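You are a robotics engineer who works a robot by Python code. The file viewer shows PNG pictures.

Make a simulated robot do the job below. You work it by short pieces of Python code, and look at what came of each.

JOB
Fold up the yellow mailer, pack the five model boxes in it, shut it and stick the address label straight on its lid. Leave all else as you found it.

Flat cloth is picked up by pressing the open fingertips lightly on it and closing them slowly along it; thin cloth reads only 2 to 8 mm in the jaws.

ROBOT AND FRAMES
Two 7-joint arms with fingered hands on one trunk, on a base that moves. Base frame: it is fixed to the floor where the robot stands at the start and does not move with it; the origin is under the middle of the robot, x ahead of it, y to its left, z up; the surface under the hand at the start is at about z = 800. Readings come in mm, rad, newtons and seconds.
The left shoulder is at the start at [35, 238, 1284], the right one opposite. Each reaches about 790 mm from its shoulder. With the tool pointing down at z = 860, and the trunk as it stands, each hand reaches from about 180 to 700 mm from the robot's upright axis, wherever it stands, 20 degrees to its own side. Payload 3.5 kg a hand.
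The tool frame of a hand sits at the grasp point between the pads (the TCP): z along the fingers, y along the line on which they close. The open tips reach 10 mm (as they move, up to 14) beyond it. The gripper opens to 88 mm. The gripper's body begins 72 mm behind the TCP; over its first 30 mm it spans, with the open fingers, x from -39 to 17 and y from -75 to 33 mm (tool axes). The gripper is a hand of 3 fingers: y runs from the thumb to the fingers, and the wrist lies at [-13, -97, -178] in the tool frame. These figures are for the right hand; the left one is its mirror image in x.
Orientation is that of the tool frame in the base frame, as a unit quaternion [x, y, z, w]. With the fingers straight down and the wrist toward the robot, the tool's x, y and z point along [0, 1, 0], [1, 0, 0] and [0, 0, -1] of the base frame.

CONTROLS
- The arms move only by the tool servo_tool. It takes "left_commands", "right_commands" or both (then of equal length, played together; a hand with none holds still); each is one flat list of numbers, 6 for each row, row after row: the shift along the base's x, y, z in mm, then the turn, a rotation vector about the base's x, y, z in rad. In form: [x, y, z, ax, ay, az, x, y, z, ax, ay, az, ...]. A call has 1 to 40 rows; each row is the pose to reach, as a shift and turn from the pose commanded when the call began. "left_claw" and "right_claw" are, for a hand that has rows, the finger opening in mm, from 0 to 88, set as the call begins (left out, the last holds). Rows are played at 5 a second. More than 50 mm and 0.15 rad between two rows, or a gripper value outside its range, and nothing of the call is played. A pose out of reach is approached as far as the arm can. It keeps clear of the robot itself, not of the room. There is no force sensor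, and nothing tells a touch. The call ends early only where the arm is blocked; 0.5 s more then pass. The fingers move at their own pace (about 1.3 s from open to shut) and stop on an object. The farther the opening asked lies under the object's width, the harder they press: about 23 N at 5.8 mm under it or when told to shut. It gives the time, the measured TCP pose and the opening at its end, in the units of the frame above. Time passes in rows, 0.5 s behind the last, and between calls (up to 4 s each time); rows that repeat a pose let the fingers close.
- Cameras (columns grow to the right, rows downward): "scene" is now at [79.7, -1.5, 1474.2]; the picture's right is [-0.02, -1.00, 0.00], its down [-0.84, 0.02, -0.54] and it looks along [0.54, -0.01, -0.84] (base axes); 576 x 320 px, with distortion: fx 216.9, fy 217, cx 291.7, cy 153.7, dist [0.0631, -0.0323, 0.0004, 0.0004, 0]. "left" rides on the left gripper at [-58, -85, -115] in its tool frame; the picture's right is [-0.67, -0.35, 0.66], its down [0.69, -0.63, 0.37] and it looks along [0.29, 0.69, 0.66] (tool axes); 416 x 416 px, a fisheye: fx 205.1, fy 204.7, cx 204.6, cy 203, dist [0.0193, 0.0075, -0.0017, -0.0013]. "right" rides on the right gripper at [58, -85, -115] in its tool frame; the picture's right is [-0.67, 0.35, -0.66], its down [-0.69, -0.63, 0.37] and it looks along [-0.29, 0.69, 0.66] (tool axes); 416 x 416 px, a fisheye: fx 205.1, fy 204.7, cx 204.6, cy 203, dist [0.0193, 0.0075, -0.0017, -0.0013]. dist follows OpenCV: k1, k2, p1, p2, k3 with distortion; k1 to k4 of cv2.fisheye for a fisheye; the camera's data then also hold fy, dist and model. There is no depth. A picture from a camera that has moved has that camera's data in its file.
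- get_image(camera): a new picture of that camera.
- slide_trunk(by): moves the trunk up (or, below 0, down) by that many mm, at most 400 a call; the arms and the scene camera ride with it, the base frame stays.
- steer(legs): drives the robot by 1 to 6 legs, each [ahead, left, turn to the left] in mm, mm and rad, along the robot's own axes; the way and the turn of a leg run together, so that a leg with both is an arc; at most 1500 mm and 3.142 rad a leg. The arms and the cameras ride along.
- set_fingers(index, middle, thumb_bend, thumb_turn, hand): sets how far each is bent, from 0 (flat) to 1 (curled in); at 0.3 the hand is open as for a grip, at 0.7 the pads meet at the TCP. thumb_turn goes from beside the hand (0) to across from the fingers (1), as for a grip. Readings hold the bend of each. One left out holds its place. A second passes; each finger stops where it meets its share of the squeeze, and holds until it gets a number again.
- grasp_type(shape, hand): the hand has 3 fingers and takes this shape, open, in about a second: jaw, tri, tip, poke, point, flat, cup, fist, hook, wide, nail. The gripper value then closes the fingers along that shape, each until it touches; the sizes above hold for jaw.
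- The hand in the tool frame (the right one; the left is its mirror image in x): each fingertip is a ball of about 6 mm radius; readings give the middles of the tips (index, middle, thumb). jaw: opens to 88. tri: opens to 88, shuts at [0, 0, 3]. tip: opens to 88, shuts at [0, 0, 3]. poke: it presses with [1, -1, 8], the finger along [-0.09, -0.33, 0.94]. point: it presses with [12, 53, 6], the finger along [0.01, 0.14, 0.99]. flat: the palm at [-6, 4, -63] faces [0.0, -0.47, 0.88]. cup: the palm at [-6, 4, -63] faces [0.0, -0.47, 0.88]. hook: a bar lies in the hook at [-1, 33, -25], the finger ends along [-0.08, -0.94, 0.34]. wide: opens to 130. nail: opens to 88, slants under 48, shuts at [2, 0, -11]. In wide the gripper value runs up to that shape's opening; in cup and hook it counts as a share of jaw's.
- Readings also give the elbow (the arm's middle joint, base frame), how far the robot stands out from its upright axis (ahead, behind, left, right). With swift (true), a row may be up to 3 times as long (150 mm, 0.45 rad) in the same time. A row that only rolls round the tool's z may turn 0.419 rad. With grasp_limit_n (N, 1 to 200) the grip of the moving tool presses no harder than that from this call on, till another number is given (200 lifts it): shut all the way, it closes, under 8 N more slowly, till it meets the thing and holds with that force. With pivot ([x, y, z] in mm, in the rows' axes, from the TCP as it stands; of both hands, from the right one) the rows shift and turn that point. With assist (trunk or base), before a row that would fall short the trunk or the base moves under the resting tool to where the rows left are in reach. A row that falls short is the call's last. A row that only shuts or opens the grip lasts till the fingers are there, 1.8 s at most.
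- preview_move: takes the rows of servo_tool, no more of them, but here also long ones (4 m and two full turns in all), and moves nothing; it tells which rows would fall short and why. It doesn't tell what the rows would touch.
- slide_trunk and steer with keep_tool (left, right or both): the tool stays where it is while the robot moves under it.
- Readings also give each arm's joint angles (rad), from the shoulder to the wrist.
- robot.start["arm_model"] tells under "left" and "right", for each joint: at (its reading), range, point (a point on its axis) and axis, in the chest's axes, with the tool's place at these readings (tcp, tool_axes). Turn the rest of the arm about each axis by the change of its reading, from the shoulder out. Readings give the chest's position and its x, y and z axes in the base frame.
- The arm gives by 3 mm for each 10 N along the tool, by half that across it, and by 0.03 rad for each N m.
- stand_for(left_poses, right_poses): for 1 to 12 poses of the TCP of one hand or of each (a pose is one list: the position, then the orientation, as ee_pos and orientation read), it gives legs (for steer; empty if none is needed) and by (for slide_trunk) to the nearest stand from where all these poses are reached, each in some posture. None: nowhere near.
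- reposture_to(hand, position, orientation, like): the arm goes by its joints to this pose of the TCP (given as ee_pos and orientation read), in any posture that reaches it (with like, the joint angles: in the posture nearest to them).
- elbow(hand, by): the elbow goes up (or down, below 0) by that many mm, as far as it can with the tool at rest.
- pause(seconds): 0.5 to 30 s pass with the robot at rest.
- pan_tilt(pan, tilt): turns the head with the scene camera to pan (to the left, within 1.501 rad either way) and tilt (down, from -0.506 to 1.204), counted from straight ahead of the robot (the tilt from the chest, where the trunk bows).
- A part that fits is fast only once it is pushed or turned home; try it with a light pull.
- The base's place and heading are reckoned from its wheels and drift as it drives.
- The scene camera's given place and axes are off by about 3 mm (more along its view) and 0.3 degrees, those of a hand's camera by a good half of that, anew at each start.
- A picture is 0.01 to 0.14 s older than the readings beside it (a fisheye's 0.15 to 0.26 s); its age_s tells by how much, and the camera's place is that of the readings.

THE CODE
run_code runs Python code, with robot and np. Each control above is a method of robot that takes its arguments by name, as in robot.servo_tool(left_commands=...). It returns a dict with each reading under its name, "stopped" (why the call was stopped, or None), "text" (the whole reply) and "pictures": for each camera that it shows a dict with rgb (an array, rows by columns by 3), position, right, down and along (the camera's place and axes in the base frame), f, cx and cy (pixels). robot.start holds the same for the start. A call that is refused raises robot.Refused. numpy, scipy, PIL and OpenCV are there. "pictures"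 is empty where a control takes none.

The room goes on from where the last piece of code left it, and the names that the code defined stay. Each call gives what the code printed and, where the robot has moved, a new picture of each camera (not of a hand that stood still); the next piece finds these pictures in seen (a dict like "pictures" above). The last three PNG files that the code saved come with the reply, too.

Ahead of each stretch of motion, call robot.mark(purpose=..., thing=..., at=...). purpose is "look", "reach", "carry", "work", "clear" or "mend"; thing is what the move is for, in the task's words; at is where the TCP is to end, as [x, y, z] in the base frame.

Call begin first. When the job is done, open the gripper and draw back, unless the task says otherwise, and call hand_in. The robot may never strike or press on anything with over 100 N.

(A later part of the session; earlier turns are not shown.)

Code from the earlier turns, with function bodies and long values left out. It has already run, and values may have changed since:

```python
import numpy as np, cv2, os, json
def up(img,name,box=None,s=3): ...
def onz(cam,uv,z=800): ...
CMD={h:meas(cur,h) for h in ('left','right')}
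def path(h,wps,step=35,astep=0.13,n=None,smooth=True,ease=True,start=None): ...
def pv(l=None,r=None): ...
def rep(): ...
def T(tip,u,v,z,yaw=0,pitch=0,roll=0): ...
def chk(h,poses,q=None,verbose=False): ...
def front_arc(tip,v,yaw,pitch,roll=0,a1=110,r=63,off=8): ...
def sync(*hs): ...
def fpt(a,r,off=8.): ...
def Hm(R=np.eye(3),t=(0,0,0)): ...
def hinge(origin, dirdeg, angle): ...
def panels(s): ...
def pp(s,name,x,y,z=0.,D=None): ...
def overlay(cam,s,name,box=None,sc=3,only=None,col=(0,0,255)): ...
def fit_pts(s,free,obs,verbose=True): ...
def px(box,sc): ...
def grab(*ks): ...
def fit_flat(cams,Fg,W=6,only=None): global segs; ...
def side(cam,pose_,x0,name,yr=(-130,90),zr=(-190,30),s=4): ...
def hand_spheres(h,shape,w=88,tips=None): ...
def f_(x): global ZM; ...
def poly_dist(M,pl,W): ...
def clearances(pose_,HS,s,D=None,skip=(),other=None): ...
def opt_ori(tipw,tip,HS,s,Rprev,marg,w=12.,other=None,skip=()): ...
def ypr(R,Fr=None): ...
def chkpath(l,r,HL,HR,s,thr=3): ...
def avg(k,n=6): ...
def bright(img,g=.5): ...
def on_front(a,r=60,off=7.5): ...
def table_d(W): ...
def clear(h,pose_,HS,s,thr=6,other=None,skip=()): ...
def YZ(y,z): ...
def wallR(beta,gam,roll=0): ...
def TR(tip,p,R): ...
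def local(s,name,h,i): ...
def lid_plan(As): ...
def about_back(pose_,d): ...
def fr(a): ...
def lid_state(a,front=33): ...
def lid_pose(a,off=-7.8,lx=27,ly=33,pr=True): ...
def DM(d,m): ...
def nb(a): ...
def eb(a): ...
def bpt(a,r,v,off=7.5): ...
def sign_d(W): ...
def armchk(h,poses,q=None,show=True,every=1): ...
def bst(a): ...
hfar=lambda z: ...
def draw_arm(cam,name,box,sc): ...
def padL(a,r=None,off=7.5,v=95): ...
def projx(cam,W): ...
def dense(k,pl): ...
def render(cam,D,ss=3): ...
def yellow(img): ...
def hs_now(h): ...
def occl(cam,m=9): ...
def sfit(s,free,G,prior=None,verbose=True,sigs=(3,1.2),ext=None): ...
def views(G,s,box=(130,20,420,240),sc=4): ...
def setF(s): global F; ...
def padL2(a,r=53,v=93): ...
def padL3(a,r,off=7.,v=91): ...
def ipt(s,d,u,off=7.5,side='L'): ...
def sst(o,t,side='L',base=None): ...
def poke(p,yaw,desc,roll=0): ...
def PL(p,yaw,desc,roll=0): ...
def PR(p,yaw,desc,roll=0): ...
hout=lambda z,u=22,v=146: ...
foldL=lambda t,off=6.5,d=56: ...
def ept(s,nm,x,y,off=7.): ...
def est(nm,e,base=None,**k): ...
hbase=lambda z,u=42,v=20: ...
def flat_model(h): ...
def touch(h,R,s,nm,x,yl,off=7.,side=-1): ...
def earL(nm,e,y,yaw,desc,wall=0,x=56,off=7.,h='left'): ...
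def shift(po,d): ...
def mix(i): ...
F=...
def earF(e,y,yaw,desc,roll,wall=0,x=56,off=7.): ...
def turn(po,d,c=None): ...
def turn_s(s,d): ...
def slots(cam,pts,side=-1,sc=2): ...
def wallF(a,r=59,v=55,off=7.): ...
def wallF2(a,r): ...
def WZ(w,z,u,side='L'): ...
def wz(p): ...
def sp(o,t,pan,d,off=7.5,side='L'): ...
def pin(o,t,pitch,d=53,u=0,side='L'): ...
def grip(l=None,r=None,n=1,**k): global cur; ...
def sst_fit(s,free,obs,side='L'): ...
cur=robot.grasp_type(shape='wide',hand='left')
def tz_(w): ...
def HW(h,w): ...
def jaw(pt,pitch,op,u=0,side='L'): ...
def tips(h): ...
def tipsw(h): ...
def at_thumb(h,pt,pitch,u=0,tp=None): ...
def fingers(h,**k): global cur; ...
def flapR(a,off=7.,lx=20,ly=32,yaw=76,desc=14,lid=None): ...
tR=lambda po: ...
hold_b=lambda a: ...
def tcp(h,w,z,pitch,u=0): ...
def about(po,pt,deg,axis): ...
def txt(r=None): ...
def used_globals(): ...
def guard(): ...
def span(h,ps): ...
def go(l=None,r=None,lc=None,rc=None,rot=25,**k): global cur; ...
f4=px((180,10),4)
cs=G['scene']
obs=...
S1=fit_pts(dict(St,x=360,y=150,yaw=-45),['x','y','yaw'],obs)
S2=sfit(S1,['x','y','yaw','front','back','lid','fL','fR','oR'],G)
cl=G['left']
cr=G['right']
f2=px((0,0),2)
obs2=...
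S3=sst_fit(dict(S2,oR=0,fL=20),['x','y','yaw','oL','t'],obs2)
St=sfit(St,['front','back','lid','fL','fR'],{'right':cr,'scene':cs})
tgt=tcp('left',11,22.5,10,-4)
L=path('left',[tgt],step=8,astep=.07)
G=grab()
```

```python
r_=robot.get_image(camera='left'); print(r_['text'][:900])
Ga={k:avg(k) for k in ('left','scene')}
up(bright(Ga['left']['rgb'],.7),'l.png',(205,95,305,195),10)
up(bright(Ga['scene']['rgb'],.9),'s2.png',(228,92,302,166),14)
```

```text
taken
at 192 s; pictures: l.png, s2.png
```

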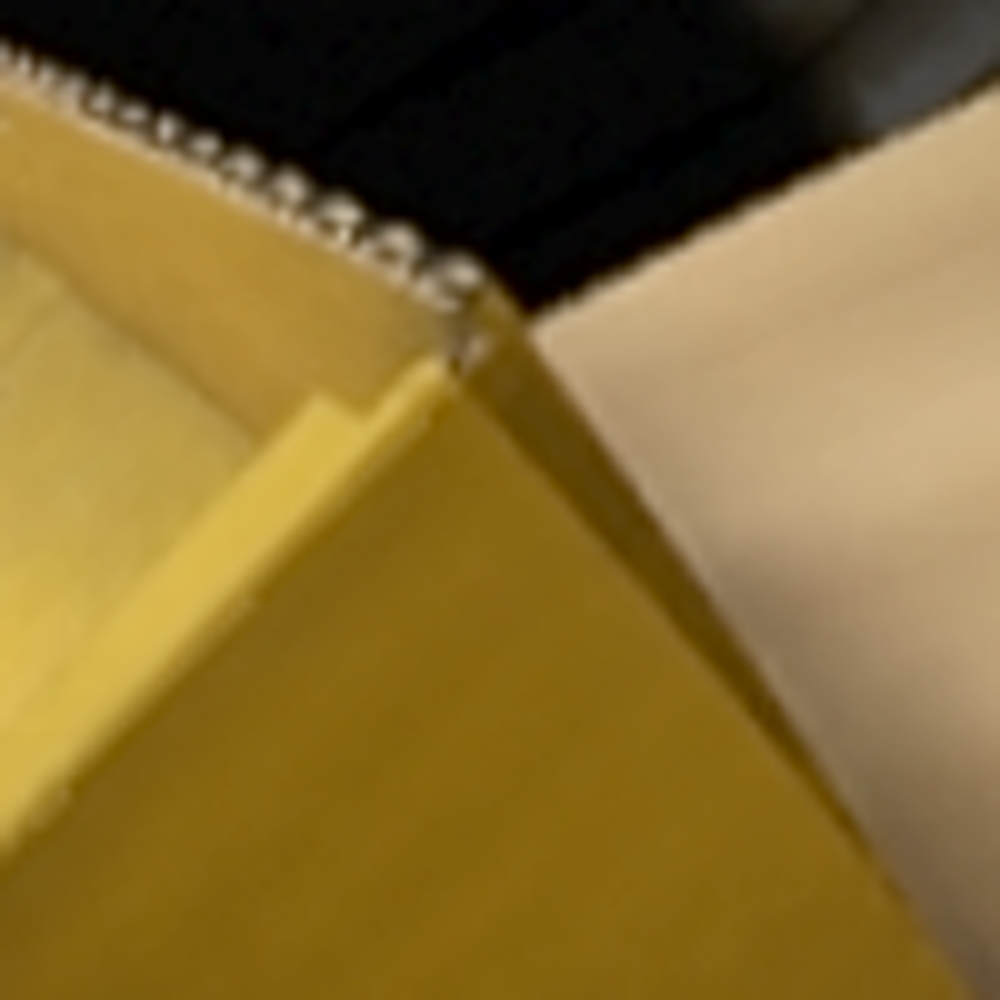

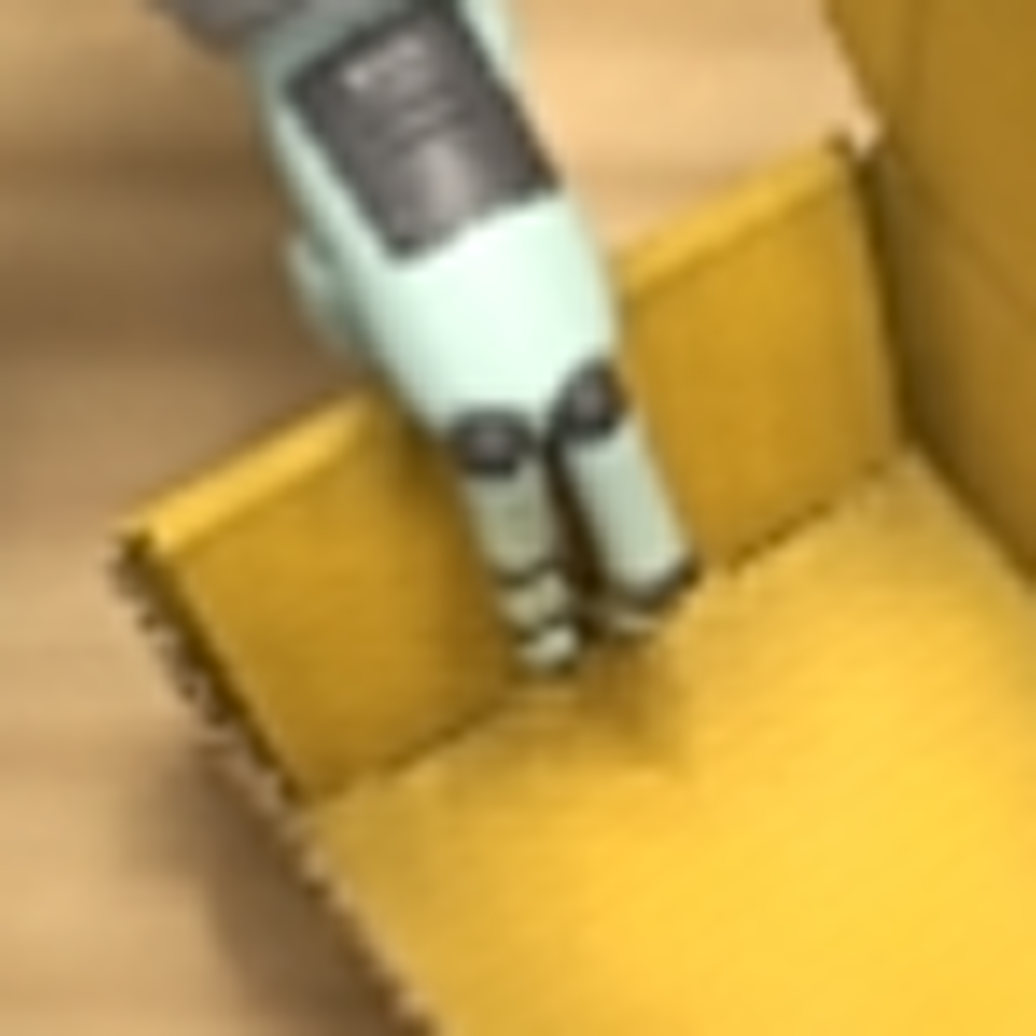

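```python
t_=robot.preview_move(left_commands=[0]*6); print(t_['text'])
cs=Ga['scene']; cl=Ga['left']; g=px((228,92),14); h10=px((205,95),10)
f4=px((180,10),4)
obs=[(cs,f4(471,795),'base',-56.5,-112.1,1.5),(cs,f4(514,767),'base',-25,-112.1,1.5),(cs,f4(576,719),'base',25,-112.1,1.5),(cs,f4(615,692),'base',56.5,-112.1,1.5),
 (cl,f2(617,410),'oL',0,77.5,-1.5),(cl,f2(340,636),'oL',0,-77.5,-1.5),(cl,h10(455,388),'oL',73,77.5,-1.5),(cs,g(305,808),'iL',70.5,71.5,-1.5),(cs,g(910,452),'iL',70.5,-71.5,-1.5),(cs,g(165,553),'sL',7.3,74,-1.5),(cs,g(848,160),'sL',7.3,-74,-1.5),(cl,h10(322,395),'sL',7.3,74,-1.5)]
S4=fit_pts(St,['x','y','yaw','oL','sL','iL'],obs)
print('inner lean',270-S4['oL']-S4['sL']-S4['iL'])
St=S4; setF(St); print(tipsw('left'), sp)
overlay(cl,St,'l.png',(205,95,305,195),10,only=['oL','sL','front']); overlay(cs,St,'s2.png',(228,92,302,166),14,only=['oL','sL','iL','front','back'])
```

```text
every row is in reach
left fingertips at the last pose, as now bent (base frame): [[433.0, 212.0, 818.0], [444.0, 201.0, 820.0], [465.0, 231.0, 814.0]]
{'x': 375.7, 'y': 143.0, 'yaw': -50.9, 'oL': 87.2, 'sL': 107.7, 'iL': 56.5} res px [0.2 0.6 0.3 0.3 0.3 0.8 0.4 0.3 0.1 1.1 0.4 0.4]
inner lean 18.551659828336476
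[[30.3 18.9]
 [28.6 20.7]
 [-6.1 14.2]] <function sp at 0x7fa8d7e75800>
at 192 s; pictures: scene, l.png, s2.png
```

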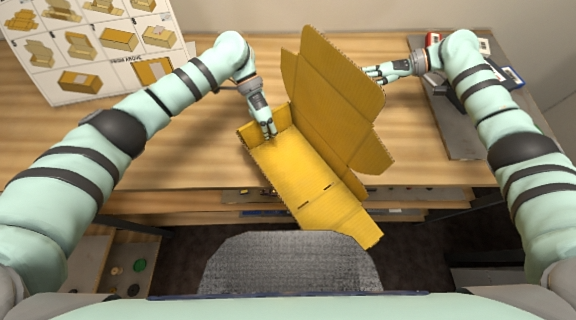

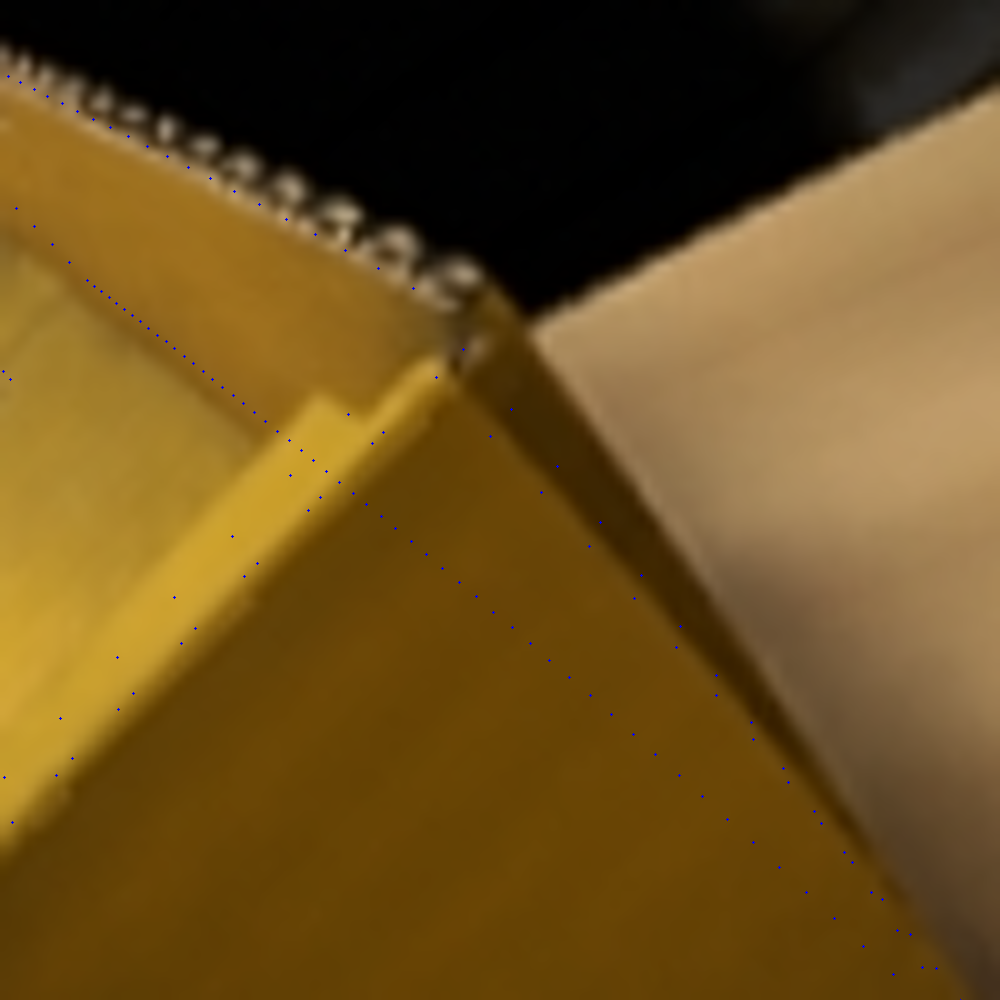

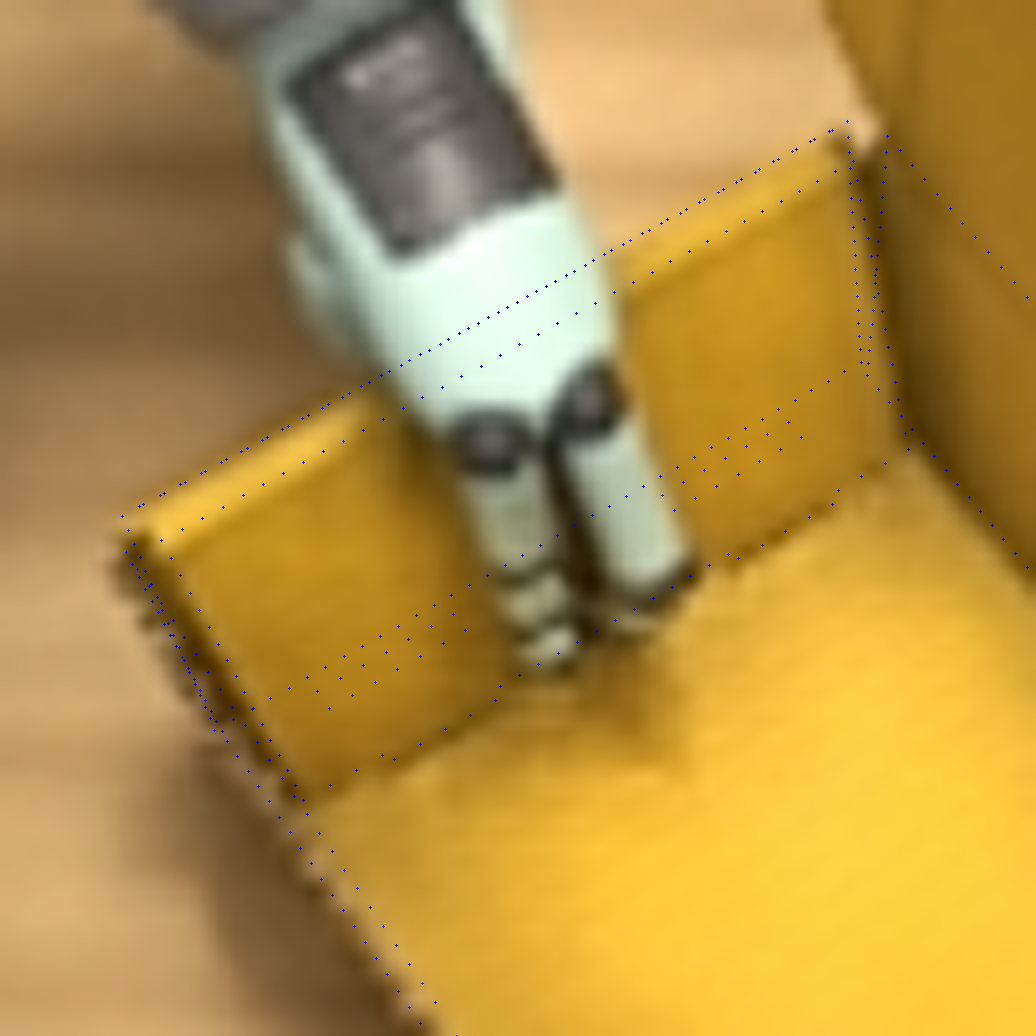

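```python
th_=F.l(CMD['left'][0]+CMD['left'][1]@tips('left')[2]); print(th_)
tgt=about(CMD['left'],th_,11,[1,0,0]); print(ypr(tgt[1]),F.l(tgt[0]))
L=path('left',[tgt],n=5,ease=False); pv(L)
robot.mark(purpose='work',thing='left inner wall of the yellow mailer: tabs into the slots',at=tgt[0].round(0).tolist())
assert abs(ypr(tgt[1])[1]-21)<1.5
go(L); print(tipsw('left').tolist(),tips('left').tolist(),cur['left_bend'])
G=grab('left','scene'); up(G['scene']['rgb'],'s2.png',(228,92,302,166),14); up(G['left']['rgb'],'l.png',None,2)
```

```text
[-12.41421761 124.09841109  14.23692936]
[-90.  -1.  -0.] [-12.45999671  99.13243702  17.80176362]
preview: every row is in reach
left fingertips at the last pose, as now bent (base frame): [[433.0, 211.0, 811.0], [444.0, 201.0, 814.0], [465.0, 231.0, 814.0]]
Traceback (most recent call last):
  File "code121", line 5, in <module>
    assert abs(ypr(tgt[1])[1]-21)<1.5
           ^^^^^^^^^^^^^^^^^^^^^^^^^^
AssertionError
at 192 s; pictures: scene
```

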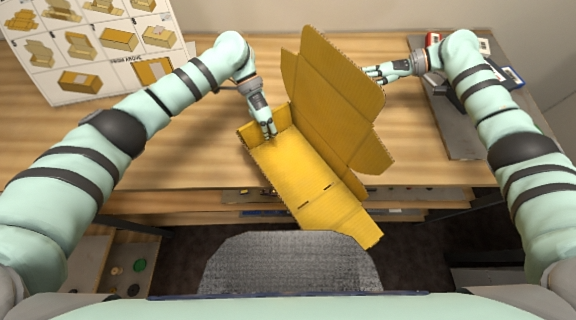

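```python
tgt=about(CMD['left'],th_,-11,[1,0,0]); print(ypr(tgt[1]),F.l(tgt[0]))
L=path('left',[tgt],n=5,ease=False); pv(L)
assert abs(ypr(tgt[1])[1]-21)<1.5
robot.mark(purpose='work',thing='left inner wall of the yellow mailer: tabs into the slots',at=tgt[0].round(0).tolist())
go(L); print(tipsw('left').tolist(),tips('left').tolist(),cur['left_bend'])
G=grab('left','scene'); up(G['scene']['rgb'],'s2.png',(228,92,302,166),14); up(G['left']['rgb'],'l.png',None,2)
```

```text
[-90.  21.   0.] [-12.45999671 102.28577344  26.89460462]
preview: every row is in reach
left fingertips at the last pose, as now bent (base frame): [[434.0, 213.0, 825.0], [446.0, 203.0, 827.0], [465.0, 231.0, 814.0]]
left 5 rows, span 5 mm 11 deg
left t 193.3 tcp [ -9.8 102.6  25.1] err [ 2.6  0.3 -1.8] rot [ 0.006  0.004 -0.001] w 25.6 tips [[-16.2, 85.3, 25.4], [-1.0, 91.7, 25.7], [-12.2, 124.3, 12.8]] elbow [315.4, 420.4, 1009.9]
right t 193.3 tcp [290.3  40.5  51.2] err [-0.2  0.8 -0.9] rot [ 0.001  0.005 -0.004] w 0.2 tips [[233.3, 70.4, 105.0], [236.6, 90.3, 104.8], [250.3, 27.4, 108.8]] elbow [324.3, -252.7, 997.4]
[[33.0, 25.4], [26.6, 25.7], [-6.0, 12.8]] [[-6.3, 16.3, 5.8], [8.9, 10.4, 3.2], [-2.4, -24.6, 3.9]] [0.55, 0.66, 0.58, 1.0]
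at 193 s; pictures: scene, left, s2.png, l.png
```

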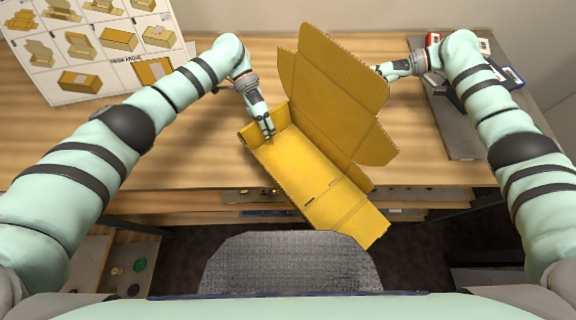

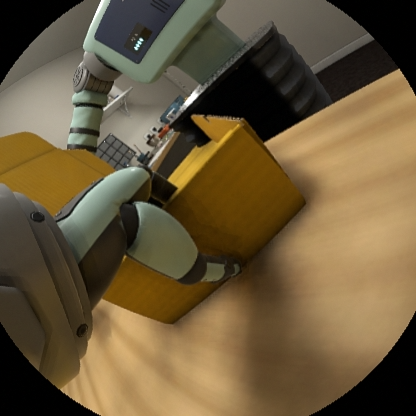

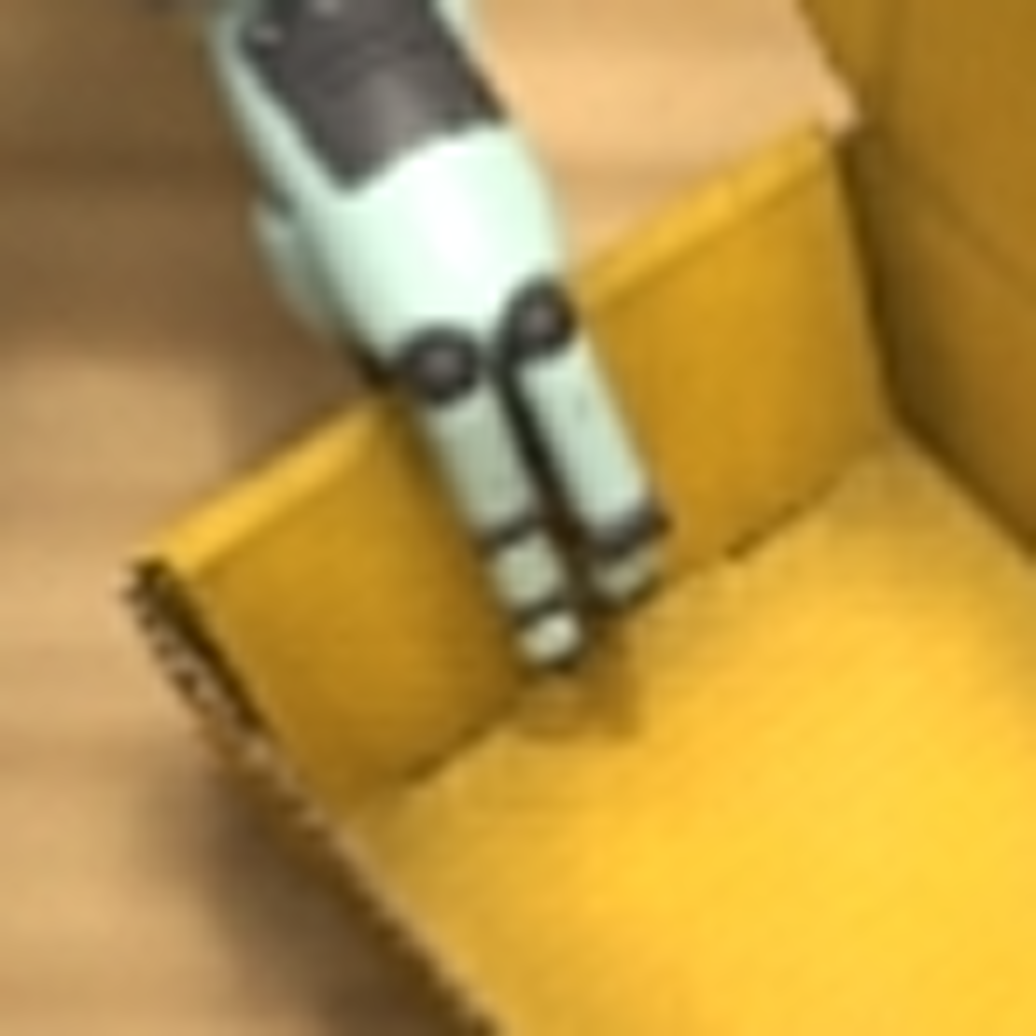

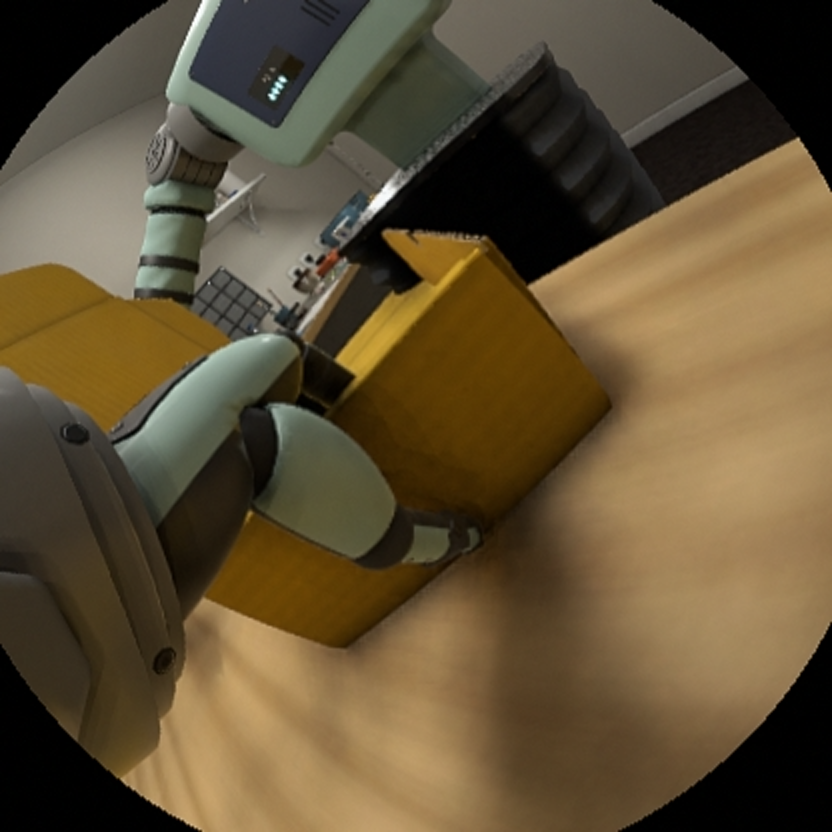

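```python
robot.mark(purpose='work',thing='left inner wall of the yellow mailer: tabs into the slots',at=CMD['left'][0].round(0).tolist())
grip(l=0); txt(); print(tipsw('left').tolist(),tips('left').tolist(),cur['left_bend'],cur['left_shape'])
G=grab(); up(G['scene']['rgb'],'s2.png',(228,92,302,166),14); up(G['left']['rgb'],'l.png',None,2); up(G['right']['rgb'],'r.png',None,2)
```

```text
left t 193.9 tcp [ -9.8 102.6  25.2] err [ 2.6  0.3 -1.7] rot [ 0.01   0.004 -0.001] w 10.0 tips [[-15.1, 92.2, 24.0], [-1.0, 93.1, 25.9], [-10.0, 122.3, 15.0]] elbow [315.4, 420.4, 1009.9]
right t 193.9 tcp [290.3  40.4  51.1] err [-0.2  0.6 -1. ] rot [ 0.001  0.005 -0.004] w 0.2 tips [[233.3, 70.2, 104.9], [236.6, 90.2, 104.7], [250.3, 27.3, 108.7]] elbow [324.3, -252.7, 997.4]
[[26.1, 24.0], [25.2, 25.9], [-4.0, 15.0]] [[-5.2, 9.3, 4.8], [8.8, 9.1, 2.6], [-0.2, -22.0, 2.7]] [0.63, 0.67, 0.58, 1.0] wide
at 194 s; pictures: scene, left, s2.png, l.png, r.png
```

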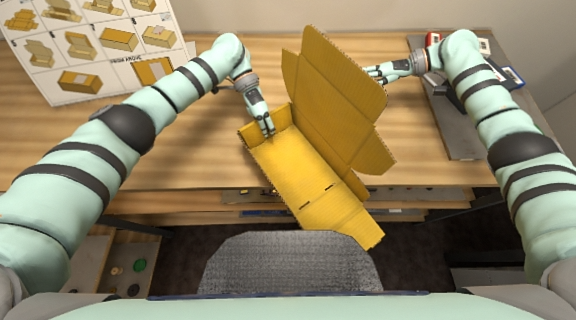

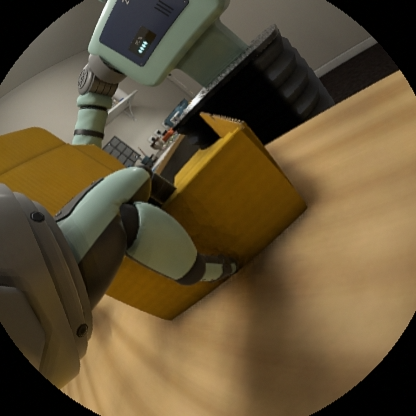

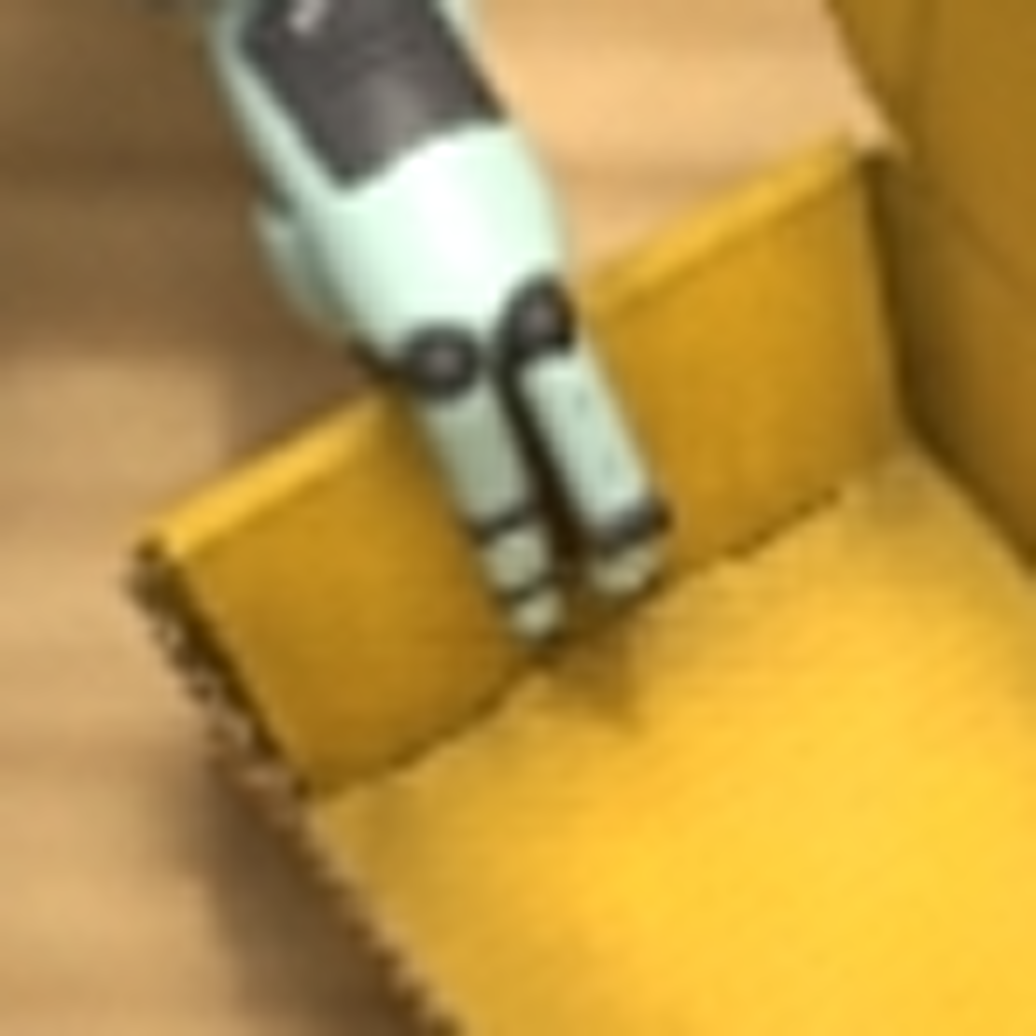

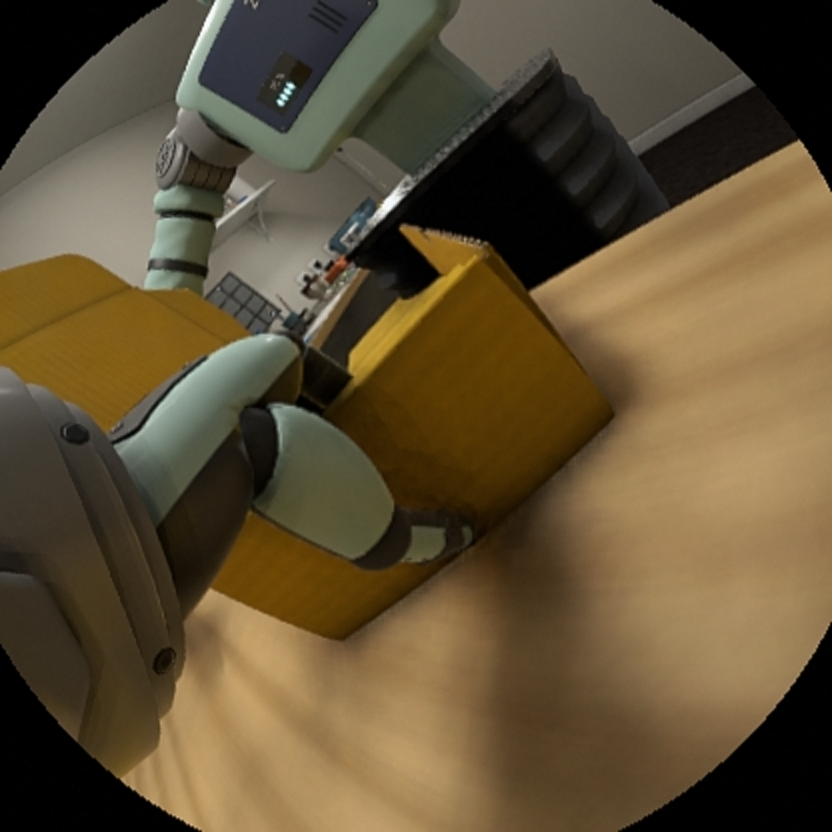

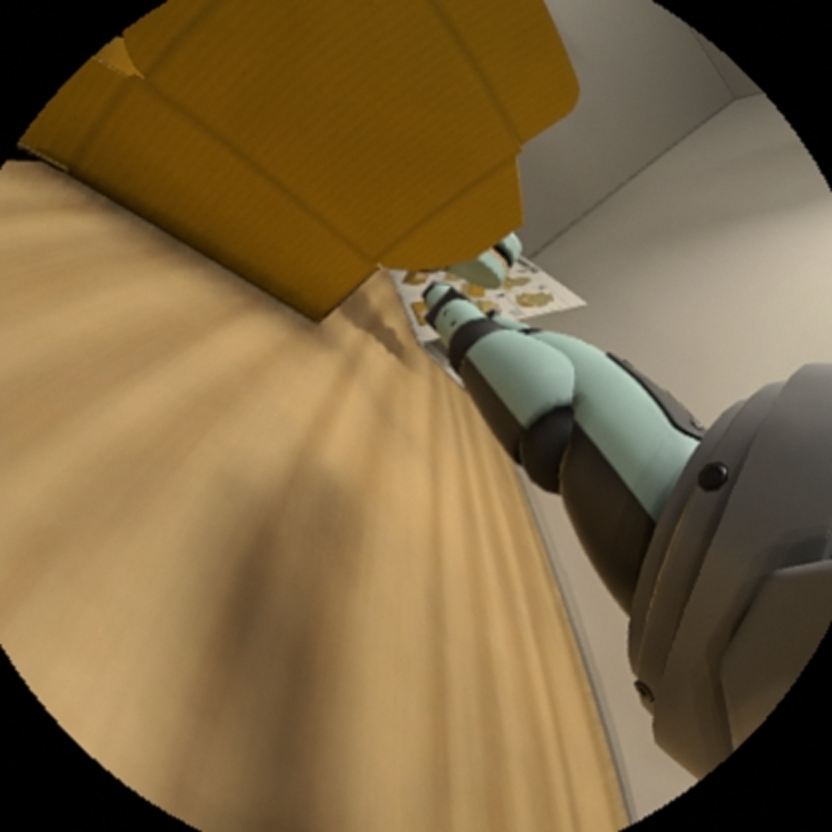

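```python
import re,json
def nowtips(h='left'):
    t=robot.preview_move(**{h+'_commands':[0]*6})['text']; a=np.array(json.loads(re.search(r'(\[\[.*\]\])',t).group(1)))
    return np.array([F.l(q) for q in a]).round(1)
print(nowtips())
Ga={k:avg(k) for k in ('left','scene')}
up(bright(Ga['left']['rgb'],.7),'l.png',(205,95,305,195),10)
up(Ga['scene']['rgb'],'s2.png',(228,92,302,166),14); up(Ga['scene']['rgb'],'s.png',(180,10,440,270),4)
```

```text
[[-17.1  91.5  25. ]
 [ -2.3  92.4  27. ]
 [-11.  121.3  16. ]]
at 194 s; pictures: scene, l.png, s2.png, s.png
```

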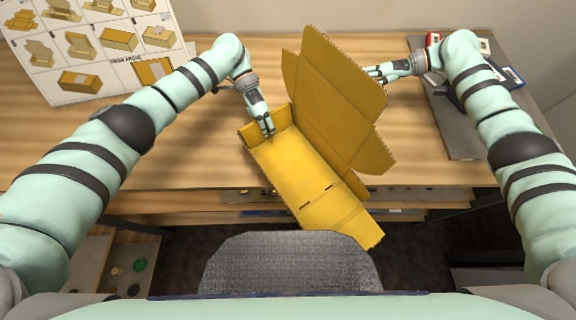

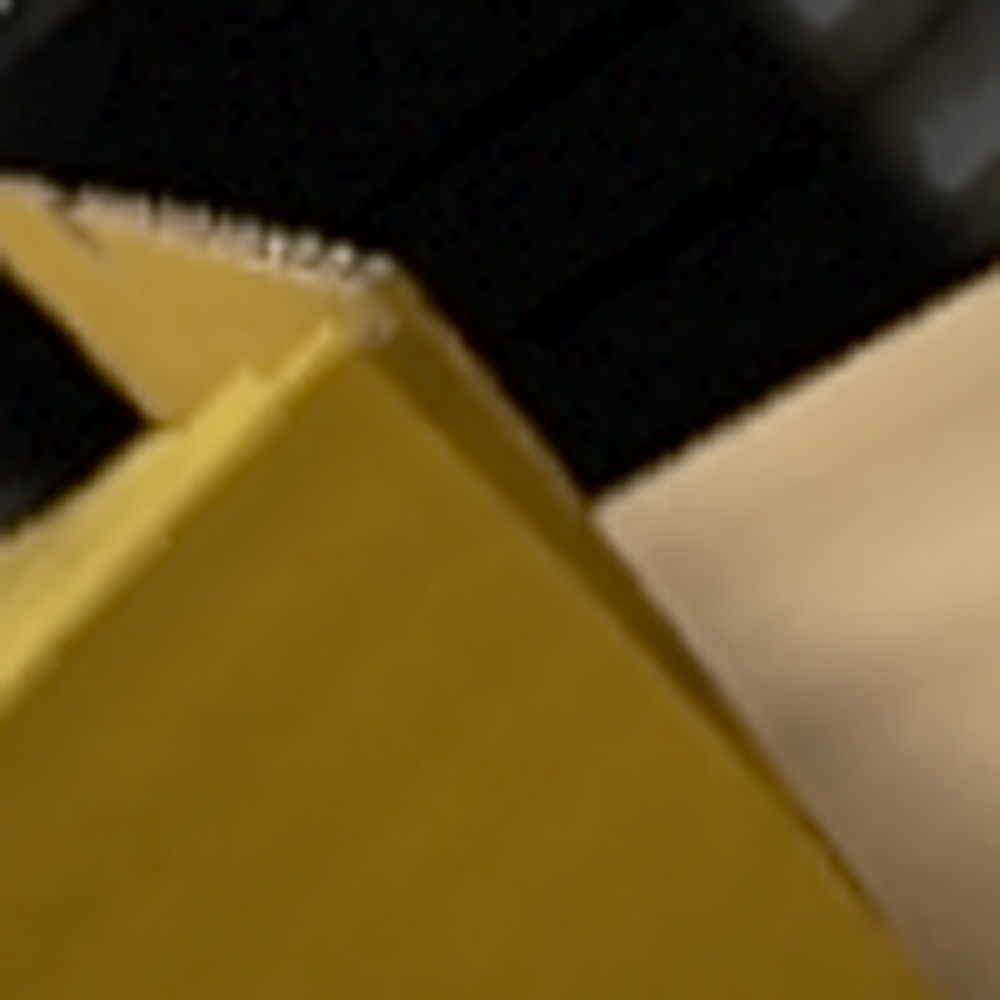

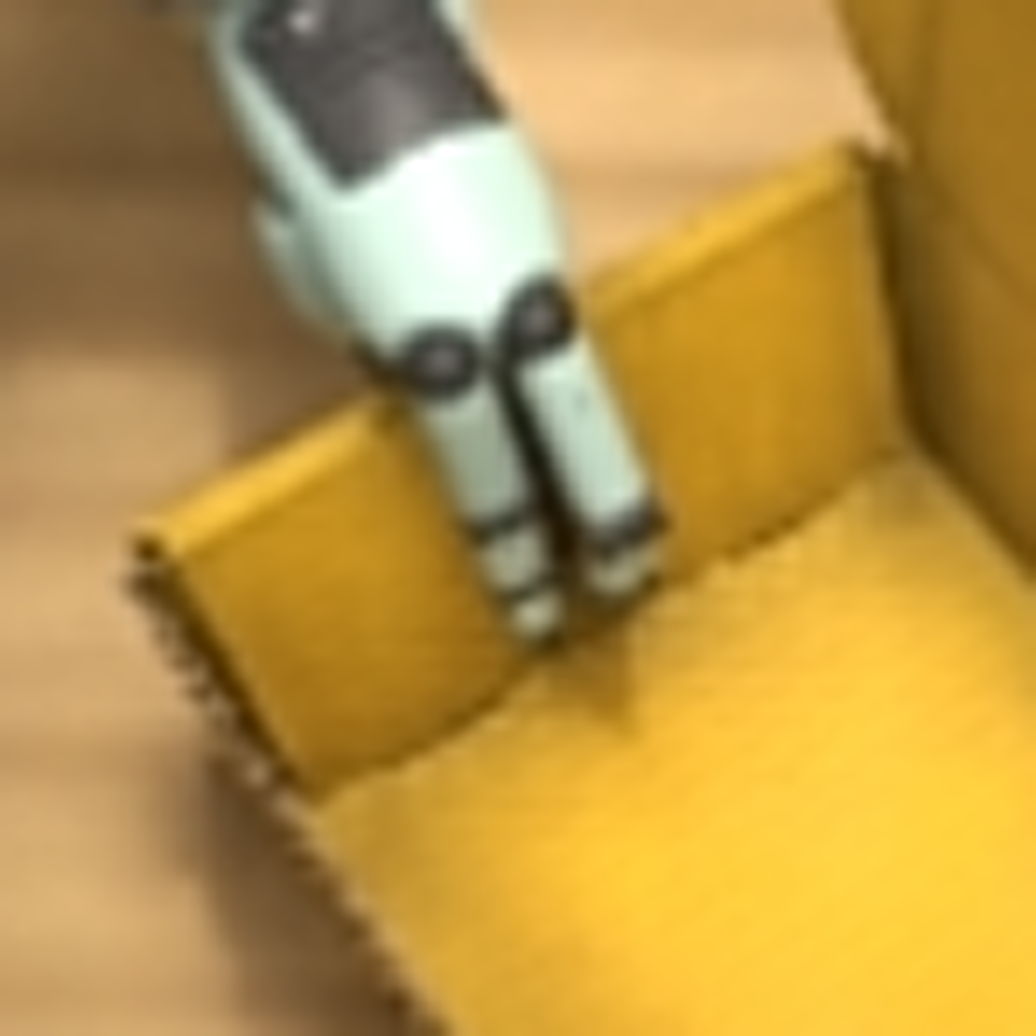

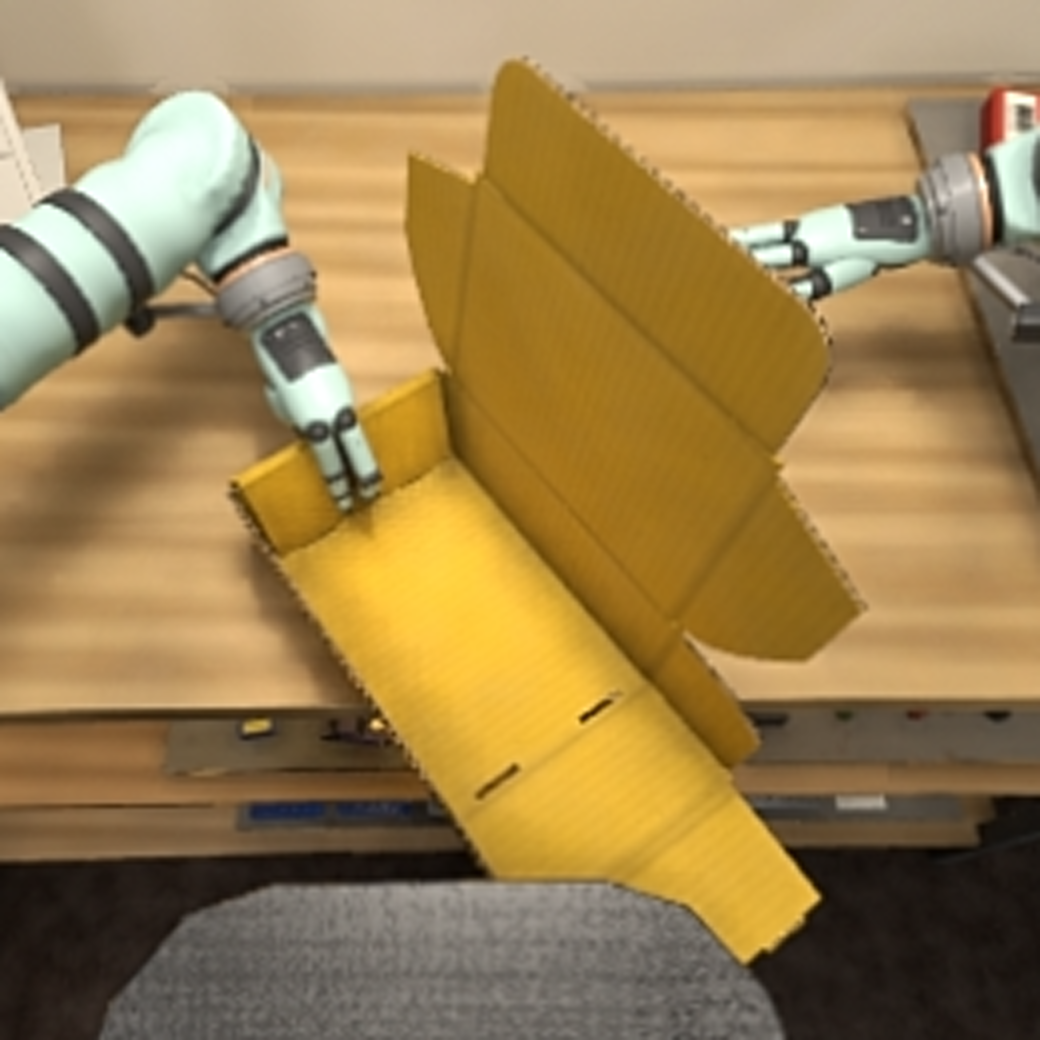

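```python
tgt=tcp('left',15.5,19.5,-2,-6); print(ypr(tgt[1]),F.l(tgt[0]))
L=path('left',[tgt],n=5); pv(L)
robot.mark(purpose='mend',thing='grip on the left side wall of the yellow mailer',at=tgt[0].round(0).tolist())
go(L,lc=33); print(tipsw('left').tolist(),tips('left').tolist(),cur['left_bend'])
robot.mark(purpose='work',thing='left inner wall of the yellow mailer: tabs into the slots',at=tgt[0].round(0).tolist())
grip(l=0); txt(); print(tipsw('left').tolist(),tips('left').tolist(),cur['left_bend'])
G=grab('left','scene'); up(G['scene']['rgb'],'s2.png',(228,92,302,166),14); up(G['left']['rgb'],'l.png',None,2)
```

```text
[-90.  -2.   0.] [ -6.  102.8  19.5]
preview: every row is in reach
left fingertips at the last pose, as now bent (base frame): [[442.0, 211.0, 813.0], [451.0, 198.0, 815.0], [469.0, 225.0, 817.0]]
left 5 rows, span 10 mm 23 deg
left t 195.5 tcp [ -4.  103.1  19.5] err [2.  0.3 0. ] rot [-0.     0.001  0.005] w 34.8 tips [[-9.0, 80.3, 15.1], [5.1, 81.1, 15.6], [-3.7, 127.1, 18.4]] elbow [308.4, 446.7, 1005.3]
right t 195.5 tcp [290.2  40.5  51.1] err [-0.4  0.8 -1. ] rot [ 0.001  0.005 -0.004] w 0.2 tips [[233.1, 70.4, 104.9], [236.4, 90.3, 104.7], [250.2, 27.4, 108.7]] elbow [324.4, -249.1, 996.0]
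[[38.0, 15.1], [37.2, 15.6], [-8.8, 18.4]] [[-5.1, 23.0, 3.6], [9.0, 22.2, 3.1], [0.4, -23.9, 1.9]] [0.54, 0.55, 0.54, 1.0]
left t 196.2 tcp [ -3.7 102.8  19. ] err [ 2.3  0.  -0.5] rot [ 0.001 -0.001  0.005] w 27.4 tips [[-8.6, 86.7, 14.9], [5.4, 85.3, 15.7], [-3.8, 120.6, 17.6]] elbow [308.4, 446.7, 1005.3]
right t 196.2 tcp [290.3  40.4  51.2] err [-0.3  0.7 -0.9] rot [ 0.001  0.005 -0.004] w 0.2 tips [[233.2, 70.3, 105.0], [236.5, 90.2, 104.8], [250.3, 27.4, 108.8]] elbow [324.4, -253.9, 998.8]
[[31.6, 14.9], [33.0, 15.7], [-2.3, 17.6]] [[-4.9, 16.2, 3.5], [9.0, 17.7, 2.7], [0.0, -17.7, 2.0]] [0.6, 0.6, 0.57, 1.0]
at 196 s; pictures: scene, left, s2.png, l.png
```

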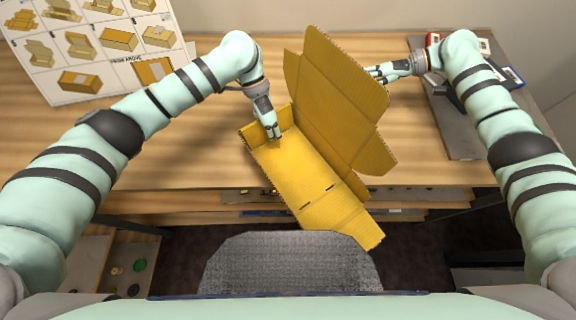

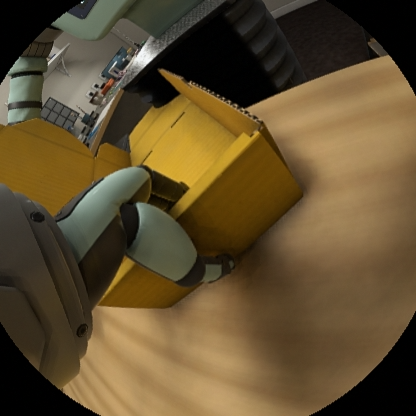

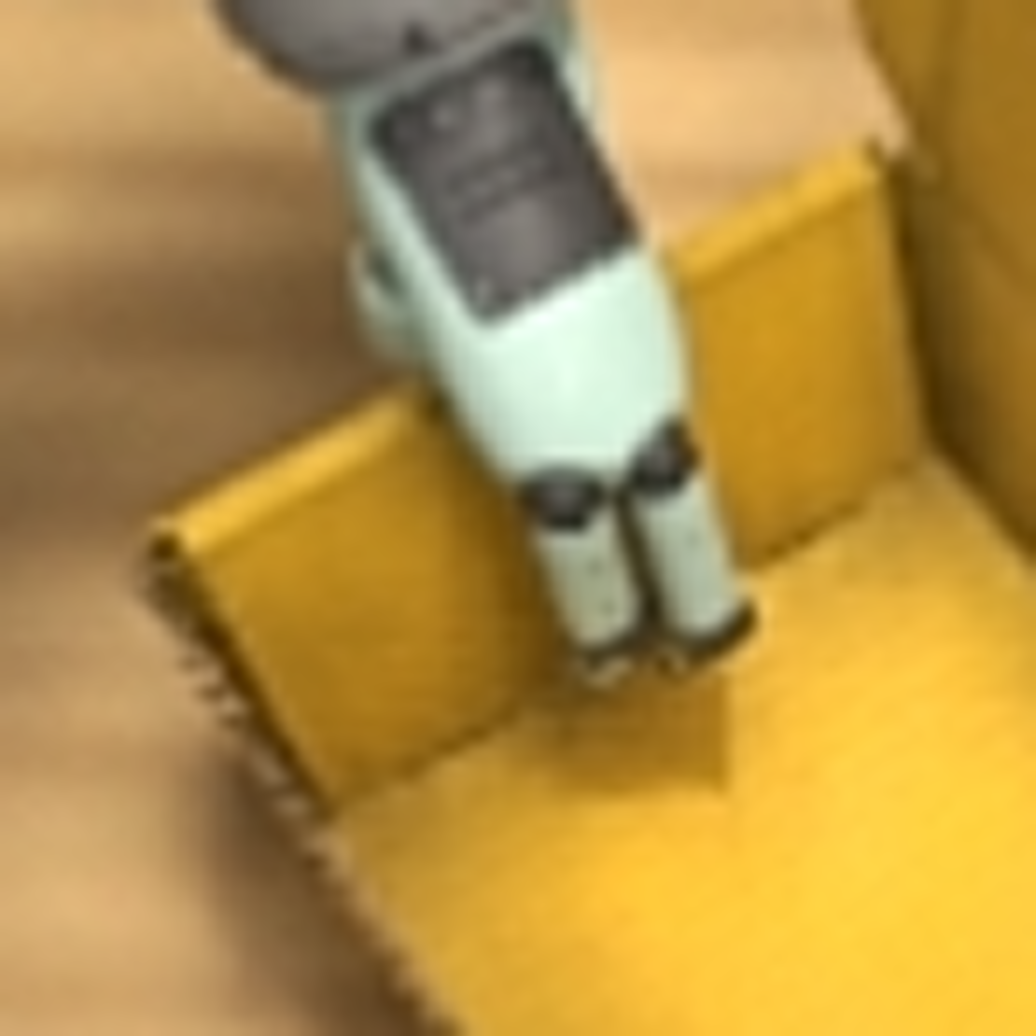

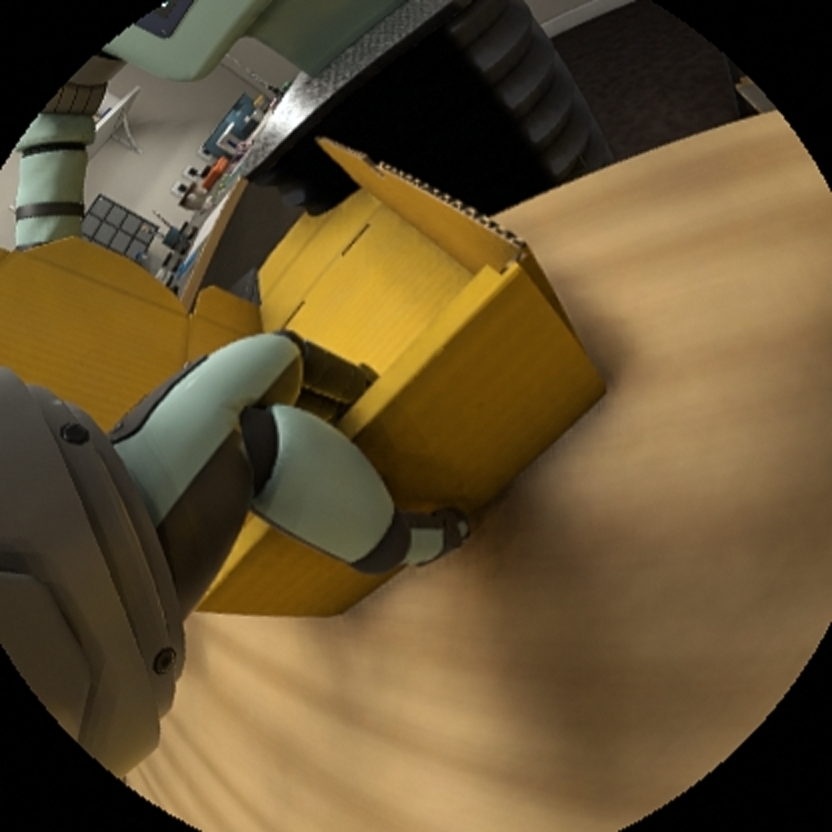

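```python
print(nowtips())
G=grab('left','scene'); up(G['scene']['rgb'],'s2.png',(228,92,302,166),14); up(bright(G['left']['rgb'],.7),'l.png',(100,150,260,310),6)
```

```text
[[-10.1  85.9  15. ]
 [  4.2  84.5  16. ]
 [ -4.6 121.3  17. ]]
at 196 s; pictures: scene, s2.png, l.png
```

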